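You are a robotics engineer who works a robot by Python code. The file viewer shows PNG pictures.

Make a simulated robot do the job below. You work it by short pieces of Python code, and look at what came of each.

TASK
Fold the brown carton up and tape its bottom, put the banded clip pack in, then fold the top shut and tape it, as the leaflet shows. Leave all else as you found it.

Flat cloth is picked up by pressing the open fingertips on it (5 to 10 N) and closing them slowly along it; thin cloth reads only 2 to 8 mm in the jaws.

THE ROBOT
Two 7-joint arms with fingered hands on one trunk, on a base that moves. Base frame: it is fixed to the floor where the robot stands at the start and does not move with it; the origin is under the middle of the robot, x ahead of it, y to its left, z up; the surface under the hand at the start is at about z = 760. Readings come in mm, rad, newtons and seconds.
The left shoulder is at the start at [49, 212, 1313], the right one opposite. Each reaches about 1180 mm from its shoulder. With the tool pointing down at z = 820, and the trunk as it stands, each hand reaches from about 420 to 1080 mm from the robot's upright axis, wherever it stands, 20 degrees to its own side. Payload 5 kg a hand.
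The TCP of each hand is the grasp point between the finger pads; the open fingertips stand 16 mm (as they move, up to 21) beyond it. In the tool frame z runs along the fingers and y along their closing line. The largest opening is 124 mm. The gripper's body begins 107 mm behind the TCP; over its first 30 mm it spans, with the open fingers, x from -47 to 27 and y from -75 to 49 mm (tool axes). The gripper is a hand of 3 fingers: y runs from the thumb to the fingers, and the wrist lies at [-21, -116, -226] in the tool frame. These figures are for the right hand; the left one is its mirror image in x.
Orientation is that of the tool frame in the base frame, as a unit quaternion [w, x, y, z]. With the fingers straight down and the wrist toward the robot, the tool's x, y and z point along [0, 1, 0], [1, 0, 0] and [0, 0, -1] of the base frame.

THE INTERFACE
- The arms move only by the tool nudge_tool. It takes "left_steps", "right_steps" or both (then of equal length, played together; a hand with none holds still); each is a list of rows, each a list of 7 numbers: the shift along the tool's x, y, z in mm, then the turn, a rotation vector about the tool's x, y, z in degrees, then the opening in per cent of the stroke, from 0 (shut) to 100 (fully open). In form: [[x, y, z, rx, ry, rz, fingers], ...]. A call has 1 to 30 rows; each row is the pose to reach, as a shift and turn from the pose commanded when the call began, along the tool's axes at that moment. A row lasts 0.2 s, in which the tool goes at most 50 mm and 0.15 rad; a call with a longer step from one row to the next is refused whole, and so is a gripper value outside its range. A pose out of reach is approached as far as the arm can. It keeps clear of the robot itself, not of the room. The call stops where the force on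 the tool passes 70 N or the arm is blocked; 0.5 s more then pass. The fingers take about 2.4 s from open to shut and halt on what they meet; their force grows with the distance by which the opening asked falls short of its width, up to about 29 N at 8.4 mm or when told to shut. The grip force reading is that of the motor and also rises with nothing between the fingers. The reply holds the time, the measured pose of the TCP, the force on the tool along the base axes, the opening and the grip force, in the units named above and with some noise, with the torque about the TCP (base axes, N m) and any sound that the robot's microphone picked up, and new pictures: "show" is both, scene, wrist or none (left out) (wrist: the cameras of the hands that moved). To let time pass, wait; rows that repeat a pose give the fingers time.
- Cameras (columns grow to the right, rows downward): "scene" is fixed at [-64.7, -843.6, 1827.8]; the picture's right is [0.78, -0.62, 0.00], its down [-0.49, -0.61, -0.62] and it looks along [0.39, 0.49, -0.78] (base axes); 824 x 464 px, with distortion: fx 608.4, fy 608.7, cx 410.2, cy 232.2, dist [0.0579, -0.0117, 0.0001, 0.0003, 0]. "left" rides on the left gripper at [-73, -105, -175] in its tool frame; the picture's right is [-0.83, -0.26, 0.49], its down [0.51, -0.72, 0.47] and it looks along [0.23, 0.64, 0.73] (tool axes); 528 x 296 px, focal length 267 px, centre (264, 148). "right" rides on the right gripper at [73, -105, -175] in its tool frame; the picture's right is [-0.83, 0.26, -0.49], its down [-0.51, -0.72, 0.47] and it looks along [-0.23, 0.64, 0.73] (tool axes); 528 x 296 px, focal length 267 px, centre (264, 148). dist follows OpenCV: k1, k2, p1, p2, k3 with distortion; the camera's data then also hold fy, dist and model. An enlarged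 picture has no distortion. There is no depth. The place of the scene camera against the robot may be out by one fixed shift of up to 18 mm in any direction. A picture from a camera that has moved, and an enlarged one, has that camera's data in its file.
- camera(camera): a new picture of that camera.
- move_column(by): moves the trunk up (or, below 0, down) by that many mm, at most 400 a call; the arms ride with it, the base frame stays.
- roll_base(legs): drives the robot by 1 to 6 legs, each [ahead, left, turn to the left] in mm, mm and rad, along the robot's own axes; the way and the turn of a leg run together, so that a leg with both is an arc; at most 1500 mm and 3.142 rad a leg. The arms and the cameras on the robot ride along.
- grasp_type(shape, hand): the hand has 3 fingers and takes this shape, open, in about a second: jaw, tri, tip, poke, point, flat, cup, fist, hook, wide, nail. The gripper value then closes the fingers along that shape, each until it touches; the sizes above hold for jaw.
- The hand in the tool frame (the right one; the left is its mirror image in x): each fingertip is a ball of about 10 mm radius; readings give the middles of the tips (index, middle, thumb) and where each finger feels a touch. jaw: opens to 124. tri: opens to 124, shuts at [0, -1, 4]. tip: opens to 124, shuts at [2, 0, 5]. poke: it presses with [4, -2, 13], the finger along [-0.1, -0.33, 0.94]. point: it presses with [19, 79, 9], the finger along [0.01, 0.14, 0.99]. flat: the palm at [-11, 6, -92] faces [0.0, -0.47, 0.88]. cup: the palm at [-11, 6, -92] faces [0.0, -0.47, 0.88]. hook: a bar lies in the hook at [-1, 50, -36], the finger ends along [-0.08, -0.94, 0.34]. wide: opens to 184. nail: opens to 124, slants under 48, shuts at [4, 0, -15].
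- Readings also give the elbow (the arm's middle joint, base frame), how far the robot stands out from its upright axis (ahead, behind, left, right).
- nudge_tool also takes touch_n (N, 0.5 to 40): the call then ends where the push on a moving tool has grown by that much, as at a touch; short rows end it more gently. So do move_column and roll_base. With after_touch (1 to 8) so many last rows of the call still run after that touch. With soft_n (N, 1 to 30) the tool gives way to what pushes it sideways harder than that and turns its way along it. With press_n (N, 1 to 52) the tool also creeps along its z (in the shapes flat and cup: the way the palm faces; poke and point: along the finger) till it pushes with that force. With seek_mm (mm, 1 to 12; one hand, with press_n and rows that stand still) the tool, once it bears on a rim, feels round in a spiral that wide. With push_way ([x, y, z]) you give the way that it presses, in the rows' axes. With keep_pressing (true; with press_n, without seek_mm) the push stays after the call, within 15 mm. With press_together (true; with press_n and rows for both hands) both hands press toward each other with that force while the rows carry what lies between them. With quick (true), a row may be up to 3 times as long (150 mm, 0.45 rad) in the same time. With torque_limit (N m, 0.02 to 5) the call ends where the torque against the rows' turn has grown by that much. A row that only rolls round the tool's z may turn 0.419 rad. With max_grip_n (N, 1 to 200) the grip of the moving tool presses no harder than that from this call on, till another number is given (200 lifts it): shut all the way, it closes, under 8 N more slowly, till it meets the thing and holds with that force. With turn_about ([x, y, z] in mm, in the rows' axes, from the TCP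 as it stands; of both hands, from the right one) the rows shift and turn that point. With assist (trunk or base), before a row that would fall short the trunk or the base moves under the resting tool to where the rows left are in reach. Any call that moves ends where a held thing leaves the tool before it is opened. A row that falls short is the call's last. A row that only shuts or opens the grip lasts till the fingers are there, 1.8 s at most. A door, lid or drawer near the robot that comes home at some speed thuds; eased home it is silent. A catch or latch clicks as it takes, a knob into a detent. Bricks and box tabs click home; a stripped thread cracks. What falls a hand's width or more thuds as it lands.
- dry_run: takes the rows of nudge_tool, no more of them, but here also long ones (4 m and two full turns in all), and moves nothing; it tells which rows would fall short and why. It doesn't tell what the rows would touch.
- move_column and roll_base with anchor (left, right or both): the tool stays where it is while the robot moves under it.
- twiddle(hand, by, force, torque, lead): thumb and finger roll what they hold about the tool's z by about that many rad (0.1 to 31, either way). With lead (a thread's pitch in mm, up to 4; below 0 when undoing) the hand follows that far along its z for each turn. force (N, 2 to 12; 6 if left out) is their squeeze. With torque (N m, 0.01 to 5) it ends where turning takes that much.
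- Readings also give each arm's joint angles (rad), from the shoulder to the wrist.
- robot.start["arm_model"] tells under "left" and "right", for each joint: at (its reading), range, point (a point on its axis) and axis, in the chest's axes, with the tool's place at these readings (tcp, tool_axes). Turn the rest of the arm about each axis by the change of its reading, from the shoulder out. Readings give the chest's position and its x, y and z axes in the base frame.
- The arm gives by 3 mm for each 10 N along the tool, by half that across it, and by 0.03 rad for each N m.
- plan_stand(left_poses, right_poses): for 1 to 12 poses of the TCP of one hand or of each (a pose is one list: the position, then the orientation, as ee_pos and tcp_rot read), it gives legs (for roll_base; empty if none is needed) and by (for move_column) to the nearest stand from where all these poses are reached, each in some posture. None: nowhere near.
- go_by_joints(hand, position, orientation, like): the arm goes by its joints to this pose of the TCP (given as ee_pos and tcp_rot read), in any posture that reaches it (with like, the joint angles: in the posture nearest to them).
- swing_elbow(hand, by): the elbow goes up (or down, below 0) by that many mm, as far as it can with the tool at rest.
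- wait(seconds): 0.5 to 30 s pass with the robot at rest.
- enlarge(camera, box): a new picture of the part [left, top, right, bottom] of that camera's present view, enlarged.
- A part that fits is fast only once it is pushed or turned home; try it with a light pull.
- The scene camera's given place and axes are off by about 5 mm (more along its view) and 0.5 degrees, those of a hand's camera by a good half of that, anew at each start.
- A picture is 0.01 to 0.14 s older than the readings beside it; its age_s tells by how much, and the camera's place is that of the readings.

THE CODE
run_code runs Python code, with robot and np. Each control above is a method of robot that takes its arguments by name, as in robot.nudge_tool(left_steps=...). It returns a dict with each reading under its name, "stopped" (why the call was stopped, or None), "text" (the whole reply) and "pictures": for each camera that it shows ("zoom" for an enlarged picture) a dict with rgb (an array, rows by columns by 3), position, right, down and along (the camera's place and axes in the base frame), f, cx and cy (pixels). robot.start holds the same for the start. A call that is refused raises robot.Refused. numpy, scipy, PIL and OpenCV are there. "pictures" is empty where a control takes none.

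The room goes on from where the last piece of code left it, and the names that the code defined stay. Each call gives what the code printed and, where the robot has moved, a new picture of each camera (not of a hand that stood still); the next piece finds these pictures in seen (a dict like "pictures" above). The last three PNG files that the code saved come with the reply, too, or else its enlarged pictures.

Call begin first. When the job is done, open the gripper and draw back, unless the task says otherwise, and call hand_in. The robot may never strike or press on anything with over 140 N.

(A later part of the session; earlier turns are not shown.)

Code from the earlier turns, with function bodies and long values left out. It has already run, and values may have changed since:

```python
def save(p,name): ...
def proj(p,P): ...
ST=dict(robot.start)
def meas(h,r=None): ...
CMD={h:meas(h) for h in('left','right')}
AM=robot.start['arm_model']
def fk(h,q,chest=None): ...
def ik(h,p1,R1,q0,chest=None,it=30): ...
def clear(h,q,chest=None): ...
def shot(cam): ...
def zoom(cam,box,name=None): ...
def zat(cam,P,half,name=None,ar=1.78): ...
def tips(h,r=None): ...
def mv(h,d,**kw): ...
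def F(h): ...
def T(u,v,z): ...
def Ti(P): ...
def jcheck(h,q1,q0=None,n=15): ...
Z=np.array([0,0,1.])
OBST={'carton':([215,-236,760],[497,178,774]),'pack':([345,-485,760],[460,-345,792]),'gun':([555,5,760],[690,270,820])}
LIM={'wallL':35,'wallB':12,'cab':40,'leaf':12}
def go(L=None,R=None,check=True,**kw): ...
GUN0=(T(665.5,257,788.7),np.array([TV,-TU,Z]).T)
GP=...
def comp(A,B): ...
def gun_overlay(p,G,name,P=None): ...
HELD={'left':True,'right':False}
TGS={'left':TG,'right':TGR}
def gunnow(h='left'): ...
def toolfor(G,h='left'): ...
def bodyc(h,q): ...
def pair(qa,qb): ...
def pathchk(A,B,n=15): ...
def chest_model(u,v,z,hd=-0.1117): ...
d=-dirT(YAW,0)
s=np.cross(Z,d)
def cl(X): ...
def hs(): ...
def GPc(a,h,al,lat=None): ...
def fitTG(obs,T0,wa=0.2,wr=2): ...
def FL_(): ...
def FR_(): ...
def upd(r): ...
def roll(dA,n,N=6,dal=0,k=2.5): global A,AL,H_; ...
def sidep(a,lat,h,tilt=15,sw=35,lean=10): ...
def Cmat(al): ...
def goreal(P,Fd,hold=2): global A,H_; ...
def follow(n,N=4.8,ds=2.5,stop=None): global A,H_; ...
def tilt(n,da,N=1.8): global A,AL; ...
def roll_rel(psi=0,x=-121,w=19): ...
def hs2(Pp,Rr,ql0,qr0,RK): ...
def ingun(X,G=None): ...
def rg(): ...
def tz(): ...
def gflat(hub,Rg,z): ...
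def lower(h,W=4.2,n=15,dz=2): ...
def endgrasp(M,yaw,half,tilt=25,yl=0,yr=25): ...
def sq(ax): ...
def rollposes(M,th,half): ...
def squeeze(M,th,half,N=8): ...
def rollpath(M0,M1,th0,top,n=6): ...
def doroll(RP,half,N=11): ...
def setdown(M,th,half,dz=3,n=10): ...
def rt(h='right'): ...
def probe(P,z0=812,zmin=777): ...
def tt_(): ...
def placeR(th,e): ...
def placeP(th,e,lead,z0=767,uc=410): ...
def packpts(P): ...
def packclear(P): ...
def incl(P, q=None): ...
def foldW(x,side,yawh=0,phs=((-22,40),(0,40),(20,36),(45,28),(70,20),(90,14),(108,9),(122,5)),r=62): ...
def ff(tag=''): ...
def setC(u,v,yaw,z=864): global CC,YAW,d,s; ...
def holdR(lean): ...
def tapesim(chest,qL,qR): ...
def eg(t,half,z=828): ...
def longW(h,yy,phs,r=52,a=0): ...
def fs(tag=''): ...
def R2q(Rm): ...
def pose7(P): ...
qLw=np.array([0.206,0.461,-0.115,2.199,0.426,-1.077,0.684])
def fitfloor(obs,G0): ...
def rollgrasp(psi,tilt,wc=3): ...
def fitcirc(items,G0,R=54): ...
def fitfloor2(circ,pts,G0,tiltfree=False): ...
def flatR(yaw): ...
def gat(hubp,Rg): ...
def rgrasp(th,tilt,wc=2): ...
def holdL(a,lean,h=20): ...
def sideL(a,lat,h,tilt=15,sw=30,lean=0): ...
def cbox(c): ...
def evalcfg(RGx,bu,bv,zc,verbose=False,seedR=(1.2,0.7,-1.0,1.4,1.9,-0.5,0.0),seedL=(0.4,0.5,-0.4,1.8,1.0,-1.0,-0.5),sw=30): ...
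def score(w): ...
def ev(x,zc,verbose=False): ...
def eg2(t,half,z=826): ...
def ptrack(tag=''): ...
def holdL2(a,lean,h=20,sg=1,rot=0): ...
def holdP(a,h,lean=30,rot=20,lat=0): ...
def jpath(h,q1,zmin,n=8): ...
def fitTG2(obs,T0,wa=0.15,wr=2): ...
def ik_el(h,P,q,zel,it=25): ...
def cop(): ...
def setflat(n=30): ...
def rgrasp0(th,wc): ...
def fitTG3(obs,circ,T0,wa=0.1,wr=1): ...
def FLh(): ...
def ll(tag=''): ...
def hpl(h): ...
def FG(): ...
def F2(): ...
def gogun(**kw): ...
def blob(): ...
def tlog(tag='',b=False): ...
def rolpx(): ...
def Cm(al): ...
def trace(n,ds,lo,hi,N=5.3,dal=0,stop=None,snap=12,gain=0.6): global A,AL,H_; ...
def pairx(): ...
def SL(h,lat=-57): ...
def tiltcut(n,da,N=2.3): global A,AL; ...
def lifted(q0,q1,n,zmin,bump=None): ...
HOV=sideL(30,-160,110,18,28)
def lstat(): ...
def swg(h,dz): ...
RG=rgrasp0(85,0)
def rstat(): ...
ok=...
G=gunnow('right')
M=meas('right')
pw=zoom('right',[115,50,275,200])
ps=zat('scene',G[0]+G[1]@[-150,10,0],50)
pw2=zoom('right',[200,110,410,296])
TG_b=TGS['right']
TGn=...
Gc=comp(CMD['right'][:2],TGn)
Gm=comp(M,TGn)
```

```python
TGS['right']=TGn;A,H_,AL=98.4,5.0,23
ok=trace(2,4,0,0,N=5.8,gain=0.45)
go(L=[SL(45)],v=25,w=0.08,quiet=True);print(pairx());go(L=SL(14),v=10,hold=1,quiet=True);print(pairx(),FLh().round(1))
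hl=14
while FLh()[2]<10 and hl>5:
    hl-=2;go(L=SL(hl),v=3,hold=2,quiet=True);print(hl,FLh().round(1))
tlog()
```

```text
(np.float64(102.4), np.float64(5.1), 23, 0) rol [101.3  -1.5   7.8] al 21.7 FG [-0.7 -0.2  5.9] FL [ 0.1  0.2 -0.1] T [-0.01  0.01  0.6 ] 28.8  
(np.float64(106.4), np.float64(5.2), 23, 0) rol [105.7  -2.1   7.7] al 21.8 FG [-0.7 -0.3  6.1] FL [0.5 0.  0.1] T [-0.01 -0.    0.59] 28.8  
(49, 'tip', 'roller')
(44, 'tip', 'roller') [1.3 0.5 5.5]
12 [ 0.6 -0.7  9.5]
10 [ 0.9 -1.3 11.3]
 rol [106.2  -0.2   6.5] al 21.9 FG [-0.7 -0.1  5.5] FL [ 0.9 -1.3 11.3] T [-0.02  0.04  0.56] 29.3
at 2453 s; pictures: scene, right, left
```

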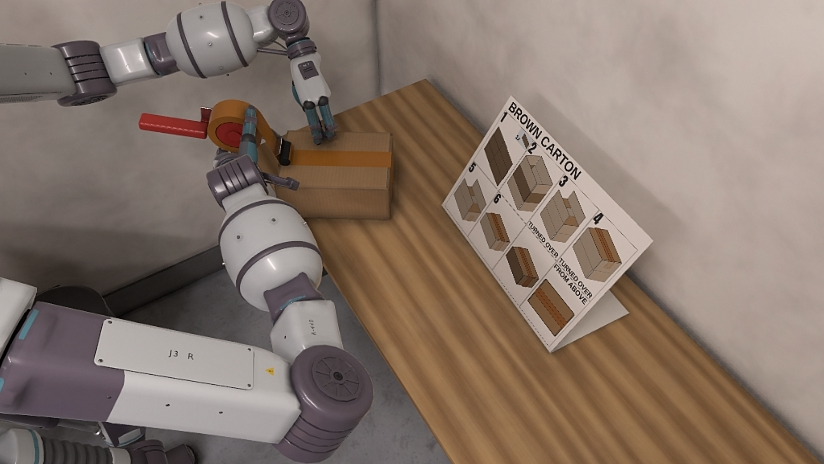

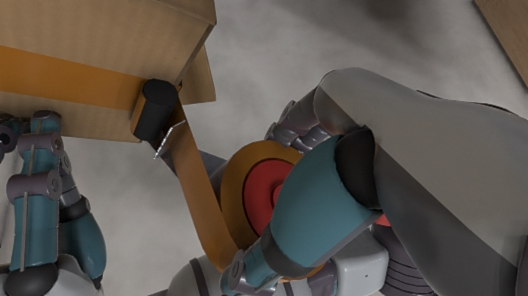

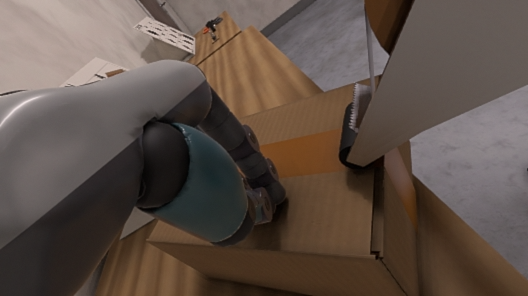

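```python
snapped=lambda:'snap' in str(ST.get('heard'))
ok=trace(18,2.5,0,90,N=5.5,stop=lambda:H_<-10 or snapped(),gain=0.5);rstat()
```

```text
(np.float64(108.9), np.float64(5.2), 23, 0) rol [107.6  -0.9   6.3] al 21.7 FG [-0.4 -0.   5.8] FL [ 0.3 -1.1 11.4] T [-0.02  0.03  0.62] 28.7  
(np.float64(111.4), np.float64(5.3), 23, 0) rol [112.4  -2.    7.4] al 21.8 FG [-0.6 -0.3  5. ] FL [ 1.  -0.9 10.8] T [-0.03  0.    0.57] 29.2  
(np.float64(113.9), np.float64(5.1), 23, 0) rol [113.5  -1.7   7.8] al 21.9 FG [-0.4 -0.3  4.8] FL [ 1.1 -0.7 10.9] T [0.   0.01 0.5 ] 29.5  
(np.float64(116.4), np.float64(4.7), 23, 0) rol [117.3   0.5   7. ] al 21.9 FG [ 0.6 -0.1  4.4] FL [ 0.4 -1.1 10.1] T [-0.03  0.01  0.49] 29.4  
(np.float64(118.9), np.float64(4.2), 23, 0) rol [120.    0.1   6.1] al 22.2 FG [ 2.3 -0.6  5.2] FL [ 0.2 -0.5 10.5] T [-0.01  0.01  0.25] 29.3  
(np.float64(121.2), np.float64(3.2), 23, 24) rol [122.2  -1.4   4.5] al 22.5 FG [ 3.1 -0.2  4. ] FL [ 0.6 -0.4 10.2] T [-0.05 -0.02  0.16] 28.6  
(np.float64(123.1), np.float64(1.6), 23, 38) rol [122.5  -0.9   2.2] al 22.4 FG [2.5 0.2 4.1] FL [ 0.2 -0.4  9.9] T [-0.05 -0.04  0.24] 28.6  
(np.float64(125.1), np.float64(0.1), 23, 32) rol [126.6  -1.5   2.4] al 22.2 FG [1.9 0.  3.8] FL [ 0.4 -0.3 10.4] T [-0.04 -0.03  0.24] 29.0  
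(np.float64(127.2), np.float64(-1.4), 23, 26) rol [129.9  -0.7   0.7] al 22.5 FG [ 2.8 -0.3  3.7] FL [ 0.2 -0.1 10.5] T [-0.05 -0.02  0.11] 29.5  
(np.float64(129.0), np.float64(-3.1), 23, 37) rol [130.8  -1.2  -4.2] al 22.8 FG [ 2.7 -0.3  0.9] FL [ 1.2  0.1 10.7] T [-0.05 -0.02 -0.07] 29.0  
(np.float64(129.4), np.float64(-5.6), 23, 72) rol [130.1  -1.2  -6.2] al 22.8 FG [3.  0.3 0.5] FL [ 0.4 -0.4 10.4] T [-0.06 -0.02 -0.14] 29.2  
(np.float64(128.8), np.float64(-8.1), 23, 90) rol [131.9   0.1  -8.9] al 22.9 FG [ 3.4 -0.4  0.1] FL [ 0.3 -0.3 10.8] T [-0.04 -0.03 -0.15] 29.4  
(np.float64(128.3), np.float64(-10.6), 23, 90) rol [130.9  -0.  -10.9] al 22.9 FG [ 3.6 -0.1  0.3] FL [ 0.3 -0.2 10.5] T [-0.   -0.02 -0.16] 29.1  
[ 1.2   0.48 -1.51  2.02 -2.38  0.48  0.8 ] [  89. -508. 1038.] [219.7 157.5 936.8] {'table': (76, 'roller'), 'carton': (-18, 'roller')} [-2.7  2.4 -3.8] 110.0 29.1 [[6.1, 51.1, 6.2], [-14.6, 53.8, 6.3], [0.1, -50.3, -11.2]]
at 2463 s; pictures: scene, right
```

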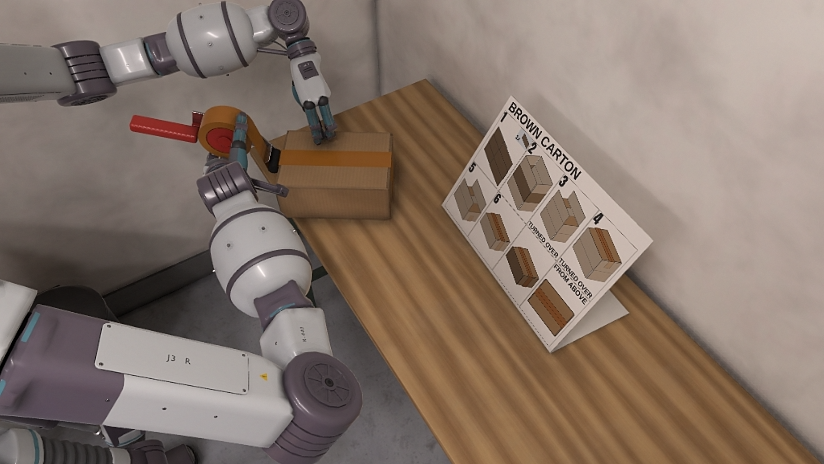

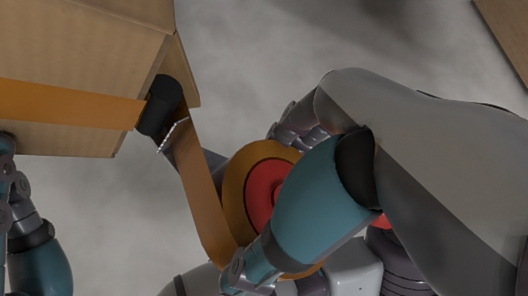

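```python
trace.ph=90
A-=1.2;gogun();tlog(A)
ok=trace(14,4.5,90,90,N=5.2,stop=lambda:H_<-63 or snapped(),gain=0.7);rstat()
```

```text
127.0941678234429 rol [129.3  -0.4 -12.2] al 23.0 FG [ 5.3 -0.1  0.6] FL [-0.5 -0.4 10.8] T [-0.02 -0.04 -0.27] 28.9 rip 
(np.float64(127.1), np.float64(-15.1), 23, 90) rol [131.4  -0.5 -14.7] al 23.2 FG [ 4.9 -0.1  0.6] FL [-1.  -0.6 10.6] T [-0.02 -0.02 -0.29] 29.3  
(np.float64(127.0), np.float64(-19.6), 23, 90) rol [130.4  -0.4 -19.6] al 23.2 FG [5.  0.5 0.4] FL [-0.5 -0.6 10.4] T [-0.06 -0.06 -0.28] 28.5  
(np.float64(127.0), np.float64(-24.1), 23, 90) rol [129.3  -0.6 -24.4] al 23.2 FG [ 5.5 -0.   0.2] FL [-0.9 -0.  10.2] T [ 0.02 -0.03 -0.29] 28.3 rip 
(np.float64(127.1), np.float64(-28.6), 23, 90) rol [129.7  -0.8 -28.4] al 23.2 FG [4.9 0.2 0.5] FL [-1.  -0.3 10.1] T [-0.03 -0.03 -0.28] 29.4  
(np.float64(127.0), np.float64(-33.1), 23, 90) rol [130.6  -1.1 -32.5] al 23.3 FG [ 5.3 -0.1  0.6] FL [-0.8  0.3 10.2] T [-0.02  0.   -0.24] 29.2  
(np.float64(127.0), np.float64(-37.6), 23, 90) rol [129.3  -1.  -36.9] al 23.0 FG [5.3 0.  0.2] FL [-0.9 -0.1 10.5] T [-0.04 -0.08 -0.23] 28.9  
(np.float64(127.0), np.float64(-42.1), 23, 90) rol [129.7  -1.2 -41.8] al 23.1 FG [ 3.9 -0.6  0.7] FL [-0.9  0.  10.6] T [ 0.01 -0.04 -0.24] 29.5 rip 
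(np.float64(126.6), np.float64(-46.6), 23, 90) rol [128.8  -0.9 -45.6] al 23.1 FG [ 4.6 -0.2  0.7] FL [-0.7 -0.3 10.8] T [-0.06 -0.05 -0.23] 29.2  
(np.float64(126.4), np.float64(-51.1), 23, 90) rol [129.5  -0.1 -51.4] al 23.3 FG [ 5.2 -0.1  0.5] FL [-0.9 -0.3 10.1] T [-0.04 -0.01 -0.32] 29.4  
(np.float64(126.4), np.float64(-55.6), 23, 90) rol [128.   -1.4 -55.3] al 23.3 FG [5.3 0.2 0.5] FL [-1.4 -0.4 10.2] T [-0.02 -0.06 -0.32] 28.6 snap, rip 
[ 1.17  0.48 -1.55  1.95 -2.39  0.4   0.76] [  83. -503. 1027.] [223.4 156.8 892.9] {'table': (31, 'roller'), 'carton': (-30, 'gplate')} [-4.2  3.2 -3.6] 109.7 28.6 [[6.8, 52.2, 6.3], [-13.8, 54.1, 6.2], [-0.7, -49.7, -10.3]]
at 2473 s; pictures: scene, right
```

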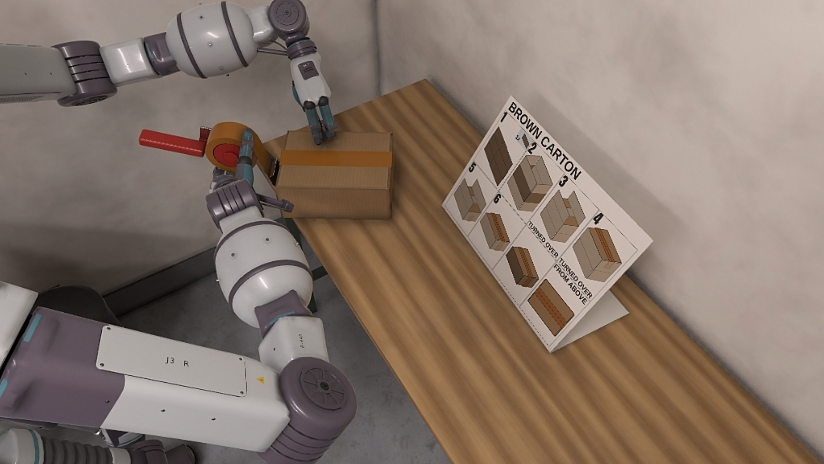

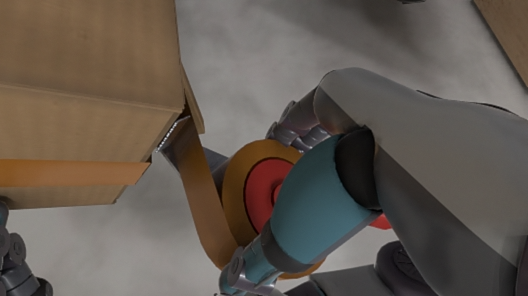

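```python
ok=trace(2,4,90,90,N=5,gain=0.7)
A+=1.5;gogun();tlog(A)
AL=30;A+=0.3;gogun(w=0.04);tlog(A);print(pairx())
AL=38;A+=float(np.clip((F2()[0]-2.5)*0.5,-1,2));gogun(w=0.04);tlog(A);print(pairx())
rstat()
```

```text
(np.float64(126.5), np.float64(-59.6), 23, 90) rol [130.1  -0.8 -60.4] al 23.3 FG [4.4 0.1 0.8] FL [-1.3 -0.4 10.1] T [-0.01 -0.01 -0.26] 28.3  
(np.float64(126.3), np.float64(-63.6), 23, 90) rol [129.4  -1.1 -63.2] al 23.3 FG [5.7 0.  0.6] FL [-1.2 -0.1  9.9] T [-0.08 -0.   -0.3 ] 28.8  
127.8166758723584 rol [128.9  -0.8 -64.3] al 23.0 FG [ 3.6 -0.2 -0.2] FL [-0.2 -0.  10.4] T [-0.08 -0.04 -0.25] 29.1  
128.1166758723584 rol [129.3  -1.4 -64.1] al 30.4 FG [4.9 0.4 0.2] FL [-0.9 -0.  10.5] T [ 0.    0.07 -0.32] 28.9  
(63, 'fore', 'handle')
129.2955882426122 rol [130.4  -0.5 -62.9] al 37.7 FG [ 2.1  0.4 -0.2] FL [-0.7  0.3 10.7] T [-0.1  -0.02 -0.09] 28.3  
(47, 'fore', 'handle')
[ 1.38  0.5  -1.76  1.89 -2.01  0.09  0.74] [ 128. -518. 1093.] [240.6 144.5 901.9] {'table': (23, 'roller'), 'carton': (-30, 'gplate')} [-1.9  1.1 -4.4] 109.8 28.3 [[6.7, 52.0, 6.0], [-14.1, 53.9, 6.3], [-0.1, -49.6, -11.5]]
at 2478 s; pictures: scene, right
```

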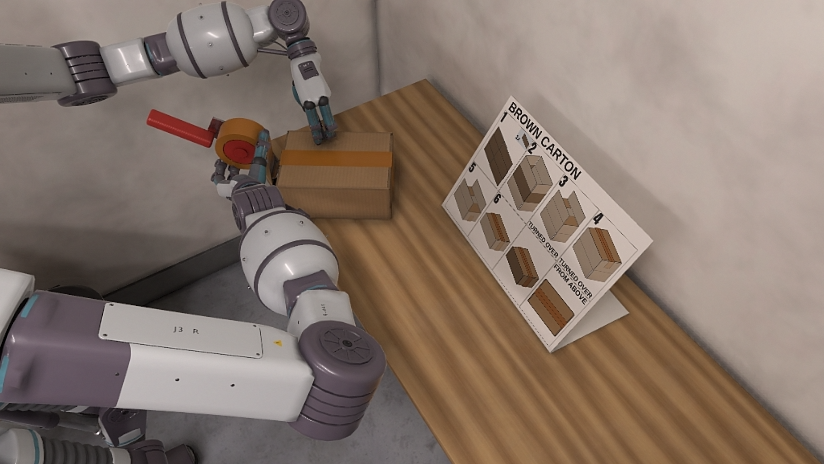

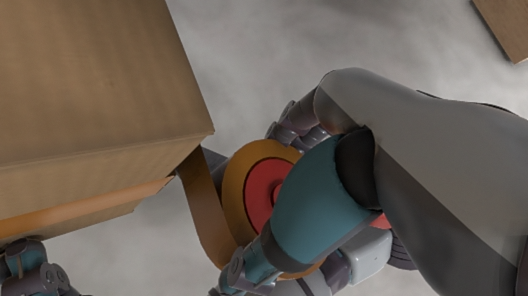

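```python
q=np.array(ST['right_joint angles']);okk=True
for al in(42,46,50,54,58,62,66):
    q,e=ik('right',*toolfor(GPc(A+1,H_,al),'right'),q,it=80);pp=pair(ST['left_joint angles'],q);print(al,q.round(2),round(e,1),pp);okk&=pp[0]>20
if okk:
    c=tiltcut(4,3.5)
    if not c: c=tiltcut(8,2)
    if c:
        A+=12;gogun(v=10,hold=1);tlog('away')
    rstat();print(pairx())
```

```text
42 [ 1.54  0.47 -1.95  1.87 -1.88 -0.1   0.78] 0.0 (45, 'fore', 'handle')
46 [ 1.66  0.43 -2.09  1.85 -1.88 -0.25  0.9 ] 0.1 (45, 'fore', 'handle')
50 [ 1.71  0.4  -2.16  1.83 -1.91 -0.36  1.03] 0.1 (47, 'fore', 'handle')
54 [ 1.74  0.39 -2.2   1.81 -1.95 -0.44  1.15] 0.0 (53, 'fore', 'handle')
58 [ 1.75  0.38 -2.24  1.78 -1.98 -0.52  1.24] 0.0 (56, 'fore', 'handle')
62 [ 1.76  0.37 -2.26  1.76 -2.   -0.59  1.33] 0.0 (50, 'knuckle', 'tip')
66 [ 1.76  0.36 -2.28  1.73 -2.02 -0.66  1.42] 0.0 (45, 'knuckle', 'roll')
(np.float64(129.2), np.float64(-63.6), 41.5) rol [131.   -0.2 -65.1] al 41.5 FG [2.2 0.3 0.1] FL [-1.   0.1 10.7] T [-0.06  0.03 -0.08] 29.0  
(np.float64(129.2), np.float64(-63.6), 45.0) rol [131.8  -0.7 -63.6] al 45.1 FG [ 2.5 -0.4  0.3] FL [-0.5  0.1 10.9] T [-0.03  0.01 -0.13] 29.3  
(np.float64(129.3), np.float64(-63.6), 48.5) rol [131.5  -0.3 -64.2] al 48.5 FG [2.1 0.1 0.1] FL [-0.8  0.1 10.4] T [-0.08  0.01 -0.15] 28.9  
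(np.float64(129.2), np.float64(-63.6), 52.0) rol [131.6  -2.1 -62.8] al 51.9 FG [1.9 0.2 0.1] FL [ 0.1  0.  10.4] T [-0.09 -0.02 -0.16] 28.6  
(np.float64(129.0), np.float64(-63.6), 54.0) rol [130.2  -1.  -62.3] al 54.0 FG [1.4 0.1 0.3] FL [-0.3 -0.4 10.8] T [-0.09 -0.02 -0.1 ] 29.4  
(np.float64(128.5), np.float64(-63.6), 56.0) rol [131.7  -0.7 -63.9] al 56.1 FG [ 3.3 -0.2  0.3] FL [-0.3 -0.3 10.7] T [-0.12  0.07 -0.19] 28.7 snap 
away rol [141.   -0.  -63.1] al 55.7 FG [0.8 0.8 0.1] FL [ 0.  -1.  10.7] T [-0.04 -0.02  0.05] 28.7  
[ 1.7   0.4  -2.16  1.81 -1.98 -0.43  1.17] [ 189. -479. 1209.] [259.6 131.4 913.3] {'table': (22, 'roller'), 'carton': (-30, 'gplate')} [-1.1 -0.1 -4.1] 109.8 28.7 [[6.8, 51.3, 5.8], [-13.8, 53.5, 5.5], [-0.3, -50.1, -11.0]]
(50, 'fore', 'handle')
at 2486 s; pictures: scene, right
```

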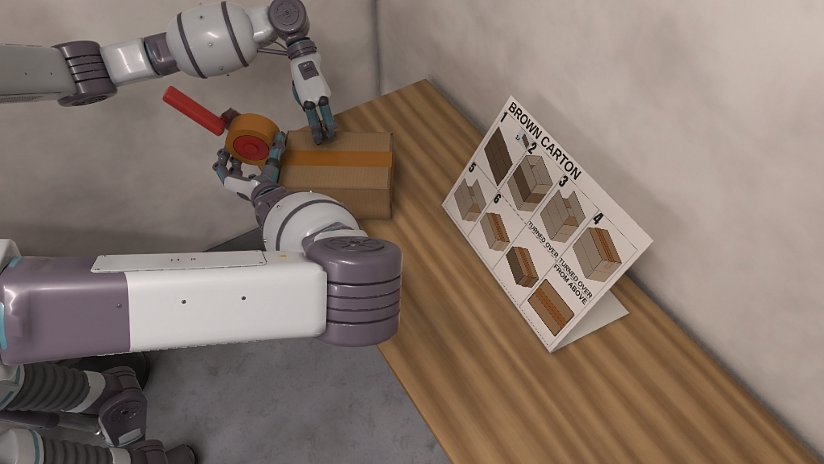

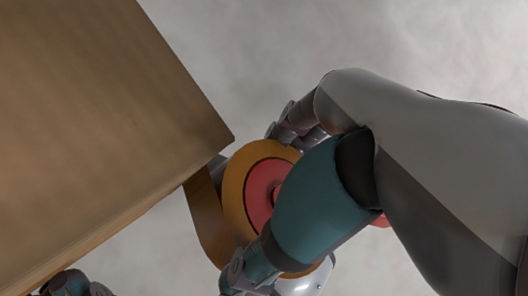

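```python
A=158;r=go(L=SL(45),R=toolfor(GPc(A,-60,56),'right'),v=12,quiet=True);tlog()
r=go(L=HOV,R=toolfor(GPc(160,-20,56,30),'right'),v=25,w=0.08,quiet=True);print(pairx())
r=go(R=toolfor(GPc(140,45,56,90),'right'),v=25,w=0.08,hold=1,quiet=True);print(pairx());rstat();lstat()
qf=np.array([0.95,0.9,-0.7,2.0,0.6,-1.39,0.71])
QS=lifted(np.array(ST['right_joint angles']),qf,14,905)
```

```text
rol [158.   -1.7 -60.1] al 55.7 FG [ 0.8 -0.2  0.9] FL [0.3 0.1 0. ] T [-0.04 -0.02  0.07] 28.7  
(76, 'elbow', 'handle')
(102, 'upper', 'handle')
[ 1.83  0.64 -2.13  2.14 -1.92 -0.31  1.12] [ 149. -576. 1272.] [ 213.6   58.4 1019.7] {'carton': (21, 'roller')} [-0.5  0.3 -4.3] 109.7 29.2 [[6.7, 50.6, 7.6], [-14.0, 53.4, 5.9], [0.8, -50.5, -11.2]]
[ 1.19  0.67 -0.52  1.12  1.8  -1.69 -1.41] [  65.  392. 1092.] {'wallL': 122, 'carton': 88} [-0.2 -0.1 -0.5]
[ 1.77  0.66 -2.03  2.13 -1.74 -0.39  1.09] [ 245.   63. 1058.] 1250 248 {'carton': (56, 'roller')} 148
[ 1.71  0.68 -1.93  2.12 -1.56 -0.46  1.06] [ 283.   57. 1091.] 1229 250 {} 128
[ 1.64  0.7  -1.82  2.11 -1.38 -0.54  1.03] [ 326.   39. 1118.] 1210 253 {} 113
[ 1.58  0.72 -1.72  2.1  -1.2  -0.62  1.  ] [ 369.   10. 1135.] 1192 257 {} 106
[ 1.52  0.73 -1.62  2.09 -1.02 -0.7   0.97] [ 410.  -28. 1142.] 1174 261 {} 104
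[ 1.45  0.75 -1.52  2.08 -0.84 -0.77  0.94] [ 446.  -72. 1138.] 1158 263 {} 127
[ 1.39  0.77 -1.42  2.07 -0.66 -0.85  0.92] [ 474. -121. 1124.] 1143 266 {} 167
[ 1.33  0.79 -1.31  2.06 -0.48 -0.93  0.89] [ 493. -171. 1103.] 1129 270 {} 211
[ 1.27  0.81 -1.21  2.05 -0.3  -1.    0.86] [ 501. -220. 1075.] 1117 274 {} 256
[ 1.2   0.83 -1.11  2.04 -0.12 -1.08  0.83] [ 498. -266. 1043.] 1106 278 {} 301
[ 1.14  0.84 -1.01  2.03  0.06 -1.16  0.8 ] [ 485. -306. 1012.] 1097 283 {} 343
[ 1.08  0.86 -0.9   2.02  0.24 -1.24  0.77] [ 463. -340.  982.] 1089 289 {} 380
[ 1.04  0.88 -0.79  2.02  0.45 -1.34  0.73] [ 433. -367.  977.] 1088 298 {} 407
[ 0.95  0.9  -0.7   2.    0.6  -1.39  0.71] [ 398. -389.  940.] 1077 303 {} 438
at 2490 s; pictures: scene, right, left
```

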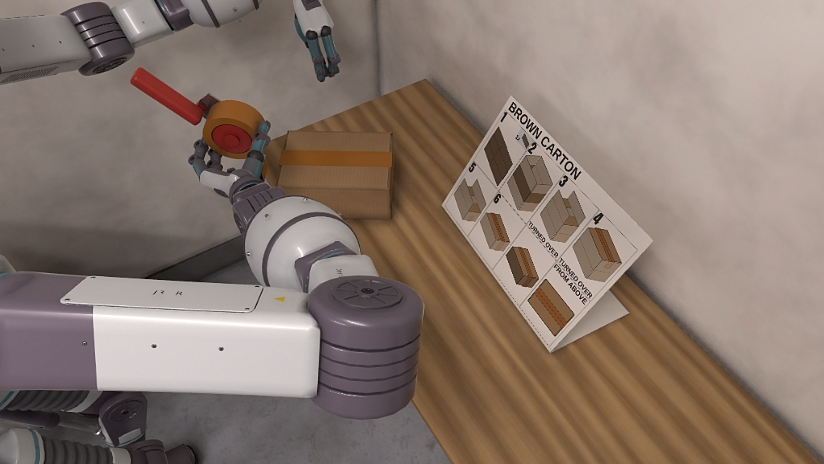

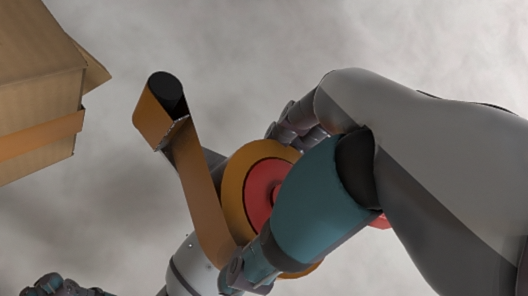

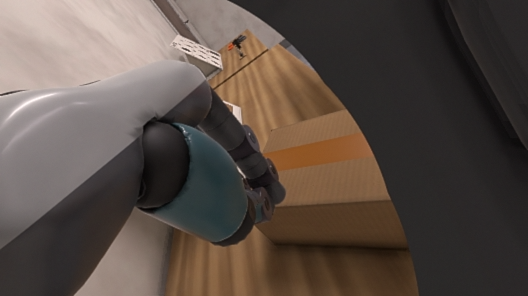

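```python
for seg in (QS[0:4],QS[4:9],QS[9:]):
    r=go(R=[fk('right',q)[:2] for q in seg],v=35,w=0.11,quiet=True);rstat()
    if r['stopped']: break
    dz=fk('right',seg[-1])[2][3][2]-ST['right_elbow'][2]
    if abs(dz)>45: swg('right',dz);rstat()
G=gunnow('right');M=meas('right')
pw=zoom('right',[115,50,275,200]);save(pw,'a.png')
ps=zat('scene',G[0]+G[1]@[-170,10,0],60);save(ps,'b.png')
for k in['rol','rolb','teeth','teethb']: print(k,proj(pw,G[0]+G[1]@np.array(GP[k],float)).round())
for k in['face','prear','prb','prt','hend','rol']: print(k,proj(ps,G[0]+G[1]@np.array(GP[k],float)).round())
```

```text
[ 1.58  0.71 -1.73  2.1  -1.21 -0.63  1.  ] [ 114. -599. 1190.] [ 367.7   13.4 1133. ] {} [-1.  -0.3 -4.6] 109.8 29.2 [[6.5, 51.3, 7.6], [-12.7, 52.8, 6.5], [1.3, -51.1, -10.9]]
[ 1.53  0.84 -1.54  2.05 -0.33 -1.08  1.09] [  72. -648. 1192.] [ 497.8 -219.1 1073.2] {} [-0.1  0.8 -3.3] 109.8 28.8 [[7.0, 50.4, 7.2], [-12.5, 52.9, 5.8], [0.3, -51.3, -10.5]]
[ 1.28  0.81 -1.24  2.05 -0.31 -1.02  0.88] [  48. -640. 1123.] [ 498.  -219.2 1073.1] {} [-0.4  0.2 -3.9] 109.8 29.4 [[6.5, 49.8, 6.5], [-12.6, 52.8, 6.3], [0.2, -51.1, -10.9]]
[ 1.24  1.03 -1.09  2.01  0.68 -1.25  0.91] [ -28. -714. 1163.] [ 397.9 -386.3  942.5] {} [ 0.   0.4 -3.8] 109.8 28.9 [[6.9, 50.3, 7.5], [-14.0, 52.2, 6.0], [0.6, -50.6, -9.1]]
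[ 0.98  0.92 -0.74  2.01  0.61 -1.37  0.74] [ -43. -684. 1084.] [ 399.4 -386.   943.2] {} [-0.4  0.5 -4.7] 109.8 29.2 [[6.5, 50.2, 7.1], [-14.3, 52.5, 5.5], [0.5, -51.0, -8.1]]
rol [[201.  72.]]
rolb [[166. 138.]]
teeth [[221. 147.]]
teethb [[181. 202.]]
face [[282. 171.]]
prear [[414. 345.]]
prb [[462. 253.]]
prt [[400. 340.]]
hend [[682. 377.]]
rol [[166. -29.]]
at 2502 s; pictures: scene, right, a.png, b.png
```

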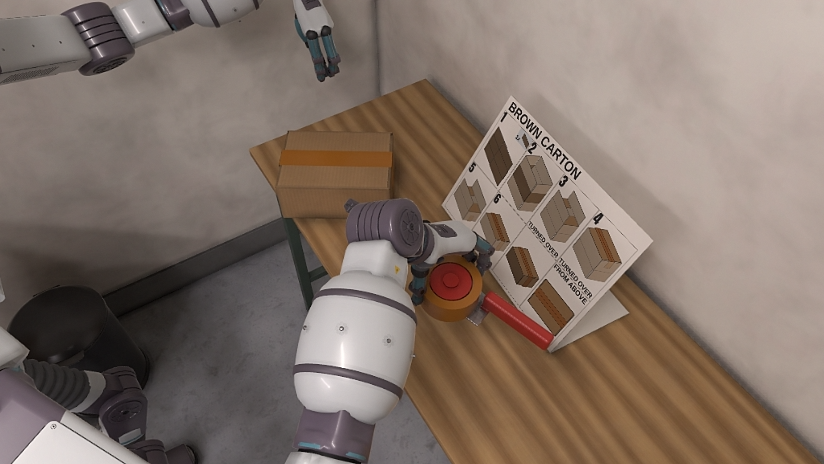

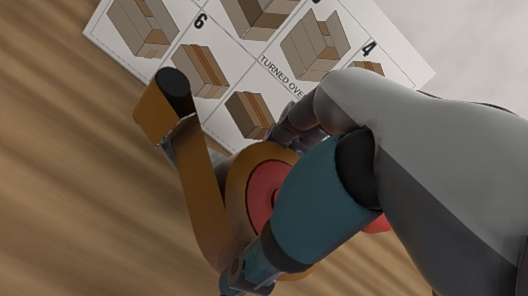

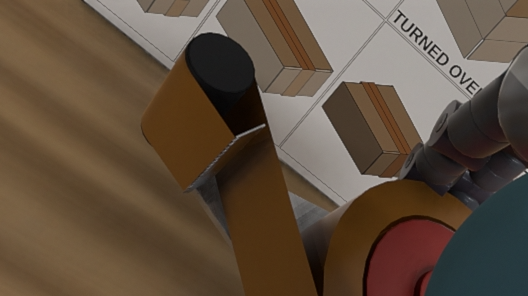

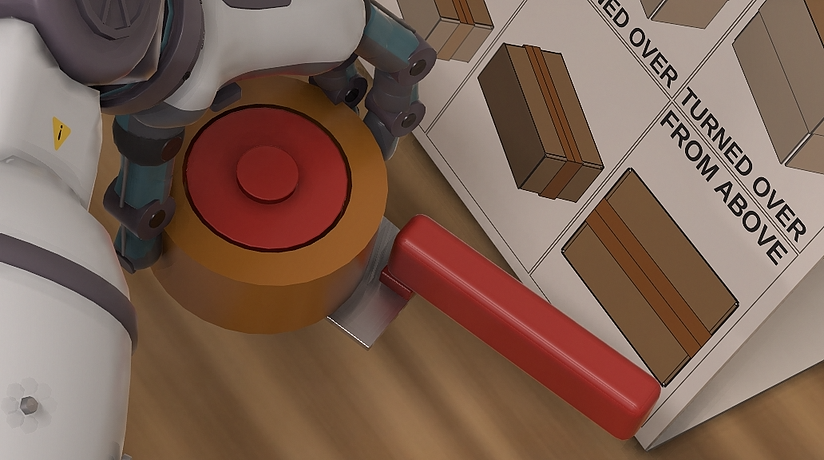

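```python
TGn=fitTG3([(M,pw,'rol',220,63),(M,pw,'teeth',235,136),(M,pw,'teethb',186,192),(M,ps,'face',267,178),(M,ps,'prear',367,349),(M,ps,(-299,-16,17),645,410)],[(M,pw,326,290),(M,pw,340,217),(M,pw,392,179)],TGS['right'])
TGS['right']=TGn;G=gunnow('right');gun_overlay(ps,G,'a.png')
print('normal',G[1][:,2].round(3),[ingun(t,G) for t in tips('right')])
Gt=gat(T(410,-385,788.7+14),flatR(96))
r=go(R=toolfor(Gt,'right'),v=20,w=0.06,hold=2,quiet=True);rstat()
```

```text
roller shift [-1.2  0.1 12.3] hub [ 3.2 11.2  7.9] rot [ 1.3 -2.8 -5.7] res [2.7 1.7 1.7 3.1 6.4 1. ] [-0.4  1.1  1.1]
normal [-0.012 -0.059  0.998] [array([-102.9,  -19.8,   -0.7]), array([-127.7,  -22.8,    1.3]), array([-103. ,   96.8,    1.7])]
[ 0.88  0.81 -0.84  1.84  0.39 -1.24  0.76] [ -47. -644. 1034.] [ 412.2 -371.7  809.3] {'table': (-16, 'roll'), 'leaf': (62, 'handle')} [ 0.4 -0.3 -4.8] 109.8 28.9 [[7.8, 50.4, 7.6], [-14.1, 53.1, 6.4], [0.0, -50.9, -7.7]]
at 2504 s; pictures: scene, right, a.png
```

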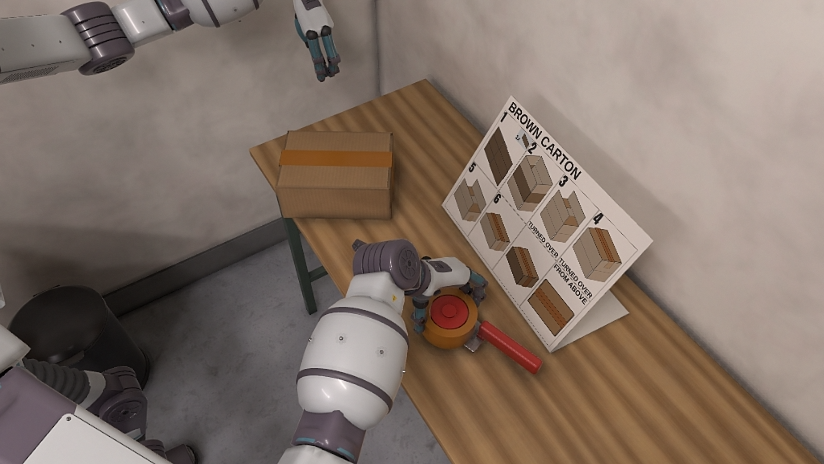

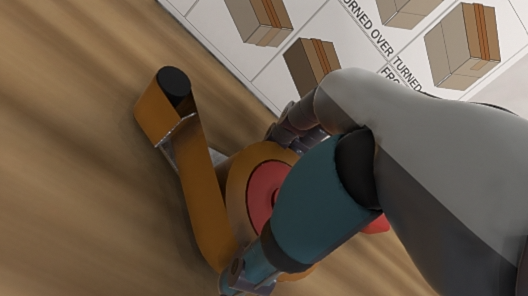

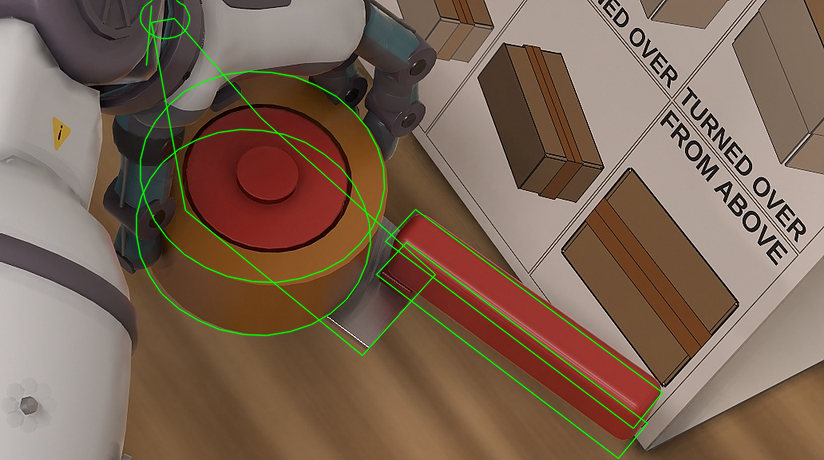

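```python
r=mv('right',-Z*20,v=2,touch_n=1.5,quiet=True,check=False);rstat()
ok=setflat(25);print(ok);rstat()
```

```text
STOPPED: stopped in row 6 (right hand): the force on the tool changed by as much as was asked; the commanded pose now lies on the row's line, as far along as t
right p [ 370.5 -416.5  801.8] z [-0.01 -0.15 -0.99] y [ 1.   -0.09  0.  ] F [-0.1  0.  -3.6] T [0.01, -0.02, 0.03] w 109.8 g 29.3 err [ 0.5  2.7 12.8] touch [[421.3, -415.1, 793.7], [422.6, -436.1, 798.8], [320.0, -411.1, 809.6]]
[ 0.87  0.8  -0.84  1.82  0.37 -1.23  0.76] [ -47. -642. 1030.] [ 414.6 -372.6  801.8] {'table': (-25, 'roll'), 'leaf': (57, 'handle')} [-0.1  0.  -3.6] 109.8 29.3 [[7.0, 50.5, 7.2], [-14.4, 53.6, 5.3], [-0.2, -50.8, -7.9]]
0 N 0.6 cop  hub z 795.5
1 N 1.8 cop [-212.3   -0.4] hub z 794.8
2 N 6.5 cop [-126.3   50.1] hub z 795.0
True
[ 0.87  0.8  -0.84  1.82  0.36 -1.23  0.76] [ -46. -641. 1029.] [ 414.1 -372.1  801.1] {'table': (-25, 'roll'), 'leaf': (58, 'handle')} [ 1.5 -0.5  2.3] 110.1 29.4 [[6.8, 50.5, 6.5], [-14.0, 53.1, 5.6], [0.0, -51.0, -8.5]]
at 2508 s; pictures: scene, right
```

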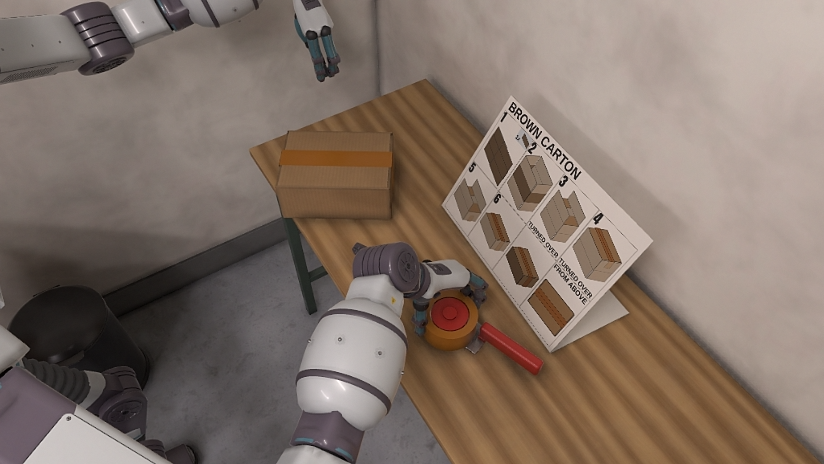

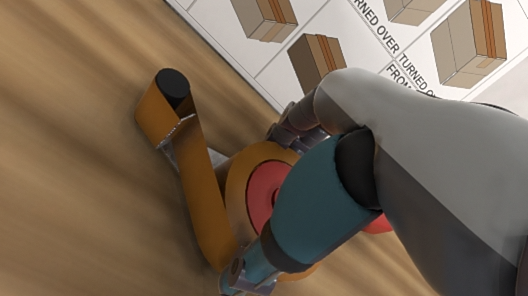

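```python
Gdown=gunnow('right');P=CMD['right']
for g in(60,68,76):
    go(R=(P[0],P[1],g),hold=2,quiet=True,check=False);print(g,ST['right_width'],F('right').round(1),ST.get('right_touch'),ST.get('heard'))
HELD['right']=False
go(R=(P[0]+Z*150,P[1],76),v=20,quiet=True,check=False);rstat()
print(LIM)
```

```text
60 110.1 [-0.1 -0.  -1.3] [[6.0, 49.7, 5.5], [-13.9, 52.3, 6.0], [-0.9, -51.2, -9.4]] None
68 116.2 [ 0.4 -0.2  0.1] None None
76 139.6 [ 0.2 -0.2  0. ] None None
[ 1.01  0.85 -0.75  1.98  0.53 -1.45  0.71] [ -20. -662. 1074.] [ 413.3 -374.9  948.4] {} [-0.1  0.2  0.3] 139.6 0.1 None
{'wallL': 35, 'wallB': 12, 'cab': 40, 'leaf': 12}
at 2515 s; pictures: scene, right
```

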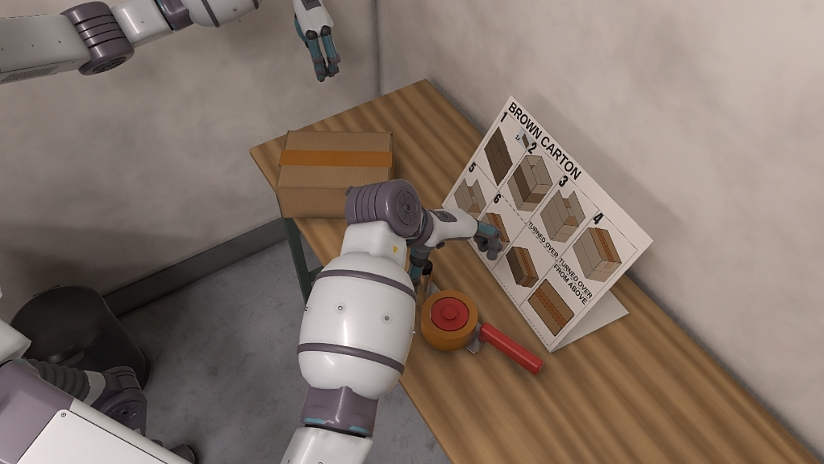

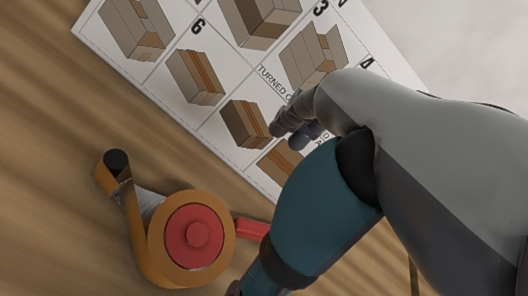

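```python
print(ST['robot x, y, heading'],ST['chest position'],Ti(GUN0[0]).round(1),GUN0[1].round(2),flatR(90).round(2))
print({k:v for k,v in ST.items() if 'stand' in k or 'out' in k})
print(OBST)
```

```text
[-302.7, -72.5, -0.114] [-278.3, -74.6, 1325.4] [665.5 257.  788.7] [[ 0.11 -0.99  0.  ]
 [ 0.99  0.11  0.  ]
 [ 0.   -0.    1.  ]] [[ 0.11 -0.99  0.  ]
 [ 0.99  0.11  0.  ]
 [ 0.    0.    1.  ]]
{'stands out': [847.0, 260.0, 608.0, 650.0], "left joints allow a turn about the tool's z of": [1.571, -4.189], "right joints allow a turn about the tool's z of": [0.873, -3.84]}
{'bin': ([-470, 220, 0], [-200, 480, 330]), 'carton': ([256, -80, 760], [550, 192, 870])}
at 2515 s; pictures: none, as the robot has not moved
```

```python
pz=zat('scene',T(410,-420,790),75,'a.png');pr=shot('right')
PH=comp(GUN0,RG);PHu=(PH[0]+Z*150,PH[1])
for u,v in[(-293,-105),(-265,-60),(-260,-30),(-256,0),(-256,30)]:
    ch=chest_model(u,v,1325)
    for nm,P in(('down',PH),('up',PHu),('park',comp(Gdown,RG))):
        q,e=ik('right',*P,np.array(ST['right_joint angles']),ch,it=120);c=clear('right',q,ch)
        print((u,v),nm,q.round(2),round(e,1),Ti(fk('right',q,ch)[2][3]).round(),{k:(round(x[0]),x[1]) for k,x in c.items() if x[0]<80})
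print(fk('left',np.array(qLw))[0],Ti(fk('left',np.array(qLw))[0]),Ti(fk('left',np.array(qLw))[2][3]))
```

```text
(-293, -105) down [ 1.51 -0.35 -1.63  0.31  0.79 -0.89  1.08] 36.9 [ 157. -121. 1151.] {'table': (3, 'tip'), 'carton': (-11, 'tip')}
(-293, -105) up [ 1.48 -0.27 -0.95  0.69  0.25 -1.26  0.93] 0.2 [ 176. -163. 1154.] {'carton': (65, 'tip')}
(-293, -105) park [ 0.8   0.84 -0.76  1.83  0.48 -1.1   0.76] 0.1 [ -70. -658. 1032.] {'table': (29, 'tip'), 'leaf': (69, 'tip')}
(-265, -60) down [ 1.29 -0.18 -0.99  0.75  0.15 -1.12  0.99] 0.0 [ 173. -156. 1069.] {'table': (22, 'tip'), 'carton': (-11, 'tip')}
(-265, -60) up [ 1.39 -0.12 -0.96  0.99  0.24 -1.38  0.95] 0.1 [ 202. -184. 1108.] {'carton': (65, 'tip')}
(-265, -60) park [ 0.73  0.95 -0.72  1.87  0.52 -1.04  0.76] 0.0 [ -76. -647. 1056.] {'table': (29, 'tip'), 'leaf': (69, 'tip')}
(-260, -30) down [ 1.25 -0.11 -0.98  0.87  0.16 -1.16  0.98] 0.1 [ 175. -161. 1051.] {'table': (22, 'tip'), 'carton': (-11, 'tip')}
(-260, -30) up [ 1.36 -0.06 -0.95  1.08  0.25 -1.41  0.94] 0.0 [ 206. -185. 1095.] {'carton': (65, 'tip')}
(-260, -30) park [ 0.71  1.   -0.7   1.86  0.56 -0.99  0.74] 0.0 [ -84. -631. 1071.] {'table': (29, 'tip'), 'leaf': (69, 'tip')}
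(-256, 0) down [ 1.23 -0.04 -0.98  0.96  0.17 -1.19  0.96] 0.0 [ 175. -162. 1038.] {'table': (22, 'tip'), 'carton': (-11, 'tip')}
(-256, 0) up [ 1.34  0.   -0.94  1.16  0.27 -1.43  0.93] 0.1 [ 207. -183. 1084.] {'carton': (65, 'tip')}
(-256, 0) park [ 0.69  1.05 -0.68  1.85  0.61 -0.94  0.71] 0.0 [ -92. -614. 1086.] {'table': (29, 'tip'), 'leaf': (69, 'tip')}
(-256, 30) down [ 1.21  0.01 -0.96  1.02  0.18 -1.2   0.94] 0.2 [ 172. -159. 1030.] {'table': (22, 'tip'), 'carton': (-11, 'tip')}
(-256, 30) up [ 1.32  0.05 -0.93  1.21  0.28 -1.44  0.91] 0.0 [ 204. -179. 1078.] {'carton': (65, 'tip')}
(-256, 30) park [ 0.68  1.08 -0.67  1.82  0.66 -0.89  0.67] 0.2 [-100. -594. 1100.] {'table': (29, 'tip'), 'leaf': (69, 'tip')}
[293.536  44.415 852.972] [286.754  76.866 852.972] [-265.847  315.79   887.594]
at 2515 s; pictures: a.png
```

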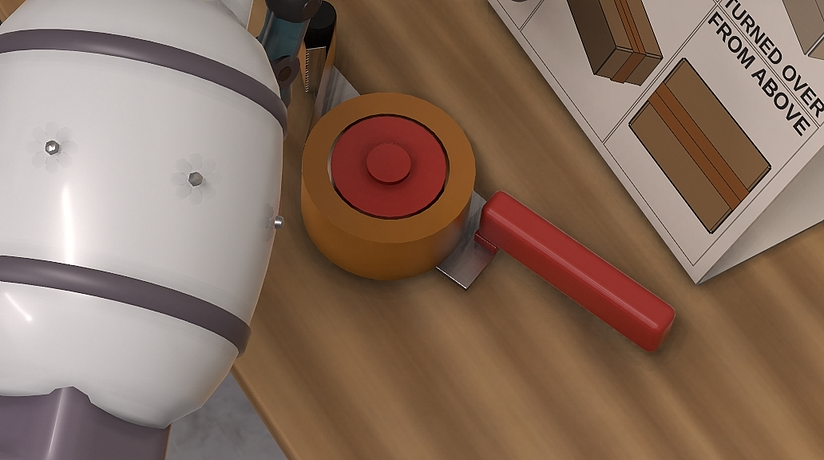

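```python
ch=chest_model(-262,-30,1325)
for q in ([0.3,0.35,0.1,2.1,1.4,-1.2,-1.4],[0.3,0.45,0.3,2.15,1.2,-1.2,-1.4],[0.35,0.4,0.4,2.2,1.2,-1.2,-1.5],[0.25,0.4,0.5,2.2,1.0,-1.0,-1.3],[0.3,0.3,0.5,2.2,0.8,-1.0,-1.0]):
    q=np.array(q);p_,Rm,pts,_=fk('left',q,ch);c=clear('left',q,ch)
    print(q,Ti(p_).round(),'el',Ti(pts[3]).round(),'wr',Ti(pts[5]).round(),Rm[:,2].round(2),round(bodyc('left',q)),{k:(round(x[0]),x[1]) for k,x in c.items() if x[0]<150})
print(AM['left']['range'])
```

```text
[ 0.3   0.35  0.1   2.1   1.4  -1.2  -1.4 ] [326. 125. 940.] el [-192.  349.  870.] wr [ 210.  321. 1054.] [ 0.53 -0.46 -0.71] 122 {'carton': (54, 'tip')}
[ 0.3   0.45  0.3   2.15  1.2  -1.2  -1.4 ] [360. 291. 984.] el [-193.  399.  892.] wr [ 185.  411. 1123.] [ 0.72 -0.1  -0.69] 172 {'wallL': (112, 'fore'), 'carton': (127, 'tip')}
[ 0.35  0.4   0.4   2.2   1.2  -1.2  -1.5 ] [ 372.  319. 1055.] el [-173.  381.  884.] wr [ 169.  427. 1163.] [ 0.84 -0.06 -0.54] 154 {'wallL': (113, 'fore')}
[ 0.25  0.4   0.5   2.2   1.   -1.   -1.3 ] [ 366.  424. 1042.] el [-218.  384.  884.] wr [ 135.  461. 1141.] [ 0.82  0.2  -0.54] 157 {'wallL': (91, 'fore')}
[ 0.3  0.3  0.5  2.2  0.8 -1.  -1. ] [ 375.  430. 1031.] el [-196.  340.  866.] wr [ 142.  445. 1132.] [ 0.74  0.22 -0.63] 112 {'wallL': (111, 'wrist')}
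[[-1.15192, 2.96706], [-0.40143, 2.56563], [-2.56563, 2.56563], [0.03491, 2.51327], [-2.86234, 2.86234], [-2.00713, 2.00713], [-3.00197, 3.00197]]
at 2515 s; pictures: none, as the robot has not moved
```

```python
qT=np.array([0.2,0.45,0.42,2.2,1.15,-1.1,-1.4])
p_,Rm,pts,_=fk('left',qT,ch);print(Ti(p_).round(),Ti(pts[3]).round(),{k:(round(x[0]),x[1]) for k,x in clear('left',qT,ch).items() if x[0]<170},bodyc('left',qT))
jcheck('left',qT)
pathchk((ST['left_joint angles'],ST['right_joint angles']),(qT,ST['right_joint angles']))
```

```text
[342. 356. 995.] [-237.  403.  893.] {'wallL': (94, 'fore')} 175.81456024242556
{'wallL': (121, 'fore', np.float64(0.0)), 'carton': (48, 'tip', np.float64(0.43))}
tcp(uvz) [[465.0, 208.0, 973.0], [456.0, 177.0, 951.0], [444.0, 160.0, 939.0], [430.0, 158.0, 935.0], [411.0, 172.0, 939.0], [386.0, 200.0, 950.0], [352.0, 238.0, 968.0], [309.0, 281.0, 994.0]]
{'Lcarton': (48, 'tip', np.float64(0.43))}
at 2515 s; pictures: none, as the robot has not moved
```

```python
q0=np.array(ST['left_joint angles'])
Wp=[]
for t in np.linspace(0,1,9)[1:]:
    p_,Rm,_,_=fk('left',q0+(qT-q0)*t);p_=p_.copy();p_[2]=max(p_[2],990);Wp.append((p_,Rm))
for i in range(0,8,2):
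    r=go(L=Wp[i:i+2],v=20,w=0.08,quiet=True);lstat()
    ze=fk('left',q0+(qT-q0)*(i+2)/8)[2][3][2]+15
    if ST['left_elbow'][2]-ze>25: swg('left',ze-ST['left_elbow'][2]);lstat()
    if clear('left',ST['left_joint angles'])['wallL'][0]<60: break
```

```text
[ 1.03  0.73 -0.44  1.43  1.77 -1.47 -1.35] [  15.  411. 1061.] {'wallL': 106, 'carton': 103} [-0.8  0.7 -0.2]
[ 0.99  0.64 -0.28  1.43  1.66 -1.57 -1.33] [  17.  381. 1030.] {'carton': 103} [0.4 0.  0.3]
[ 0.76  0.68 -0.14  1.7   1.56 -1.34 -1.31] [-56. 403. 994.] {'wallL': 116, 'carton': 102} [-0.4 -0.4 -0.6]
[ 0.75  0.59 -0.05  1.71  1.49 -1.43 -1.31] [-51. 370. 974.] {'carton': 103} [-0.5 -0.1  0.4]
[ 0.48  0.61  0.14  1.97  1.35 -1.2  -1.3 ] [-157.  385.  938.] {'carton': 104} [ 0.9  0.1 -0.4]
[ 0.17  0.54  0.39  2.2   1.16 -1.03 -1.35] [-281.  363.  915.] {} [ 0.3  0.6 -1.4]
at 2522 s; pictures: scene, left
```

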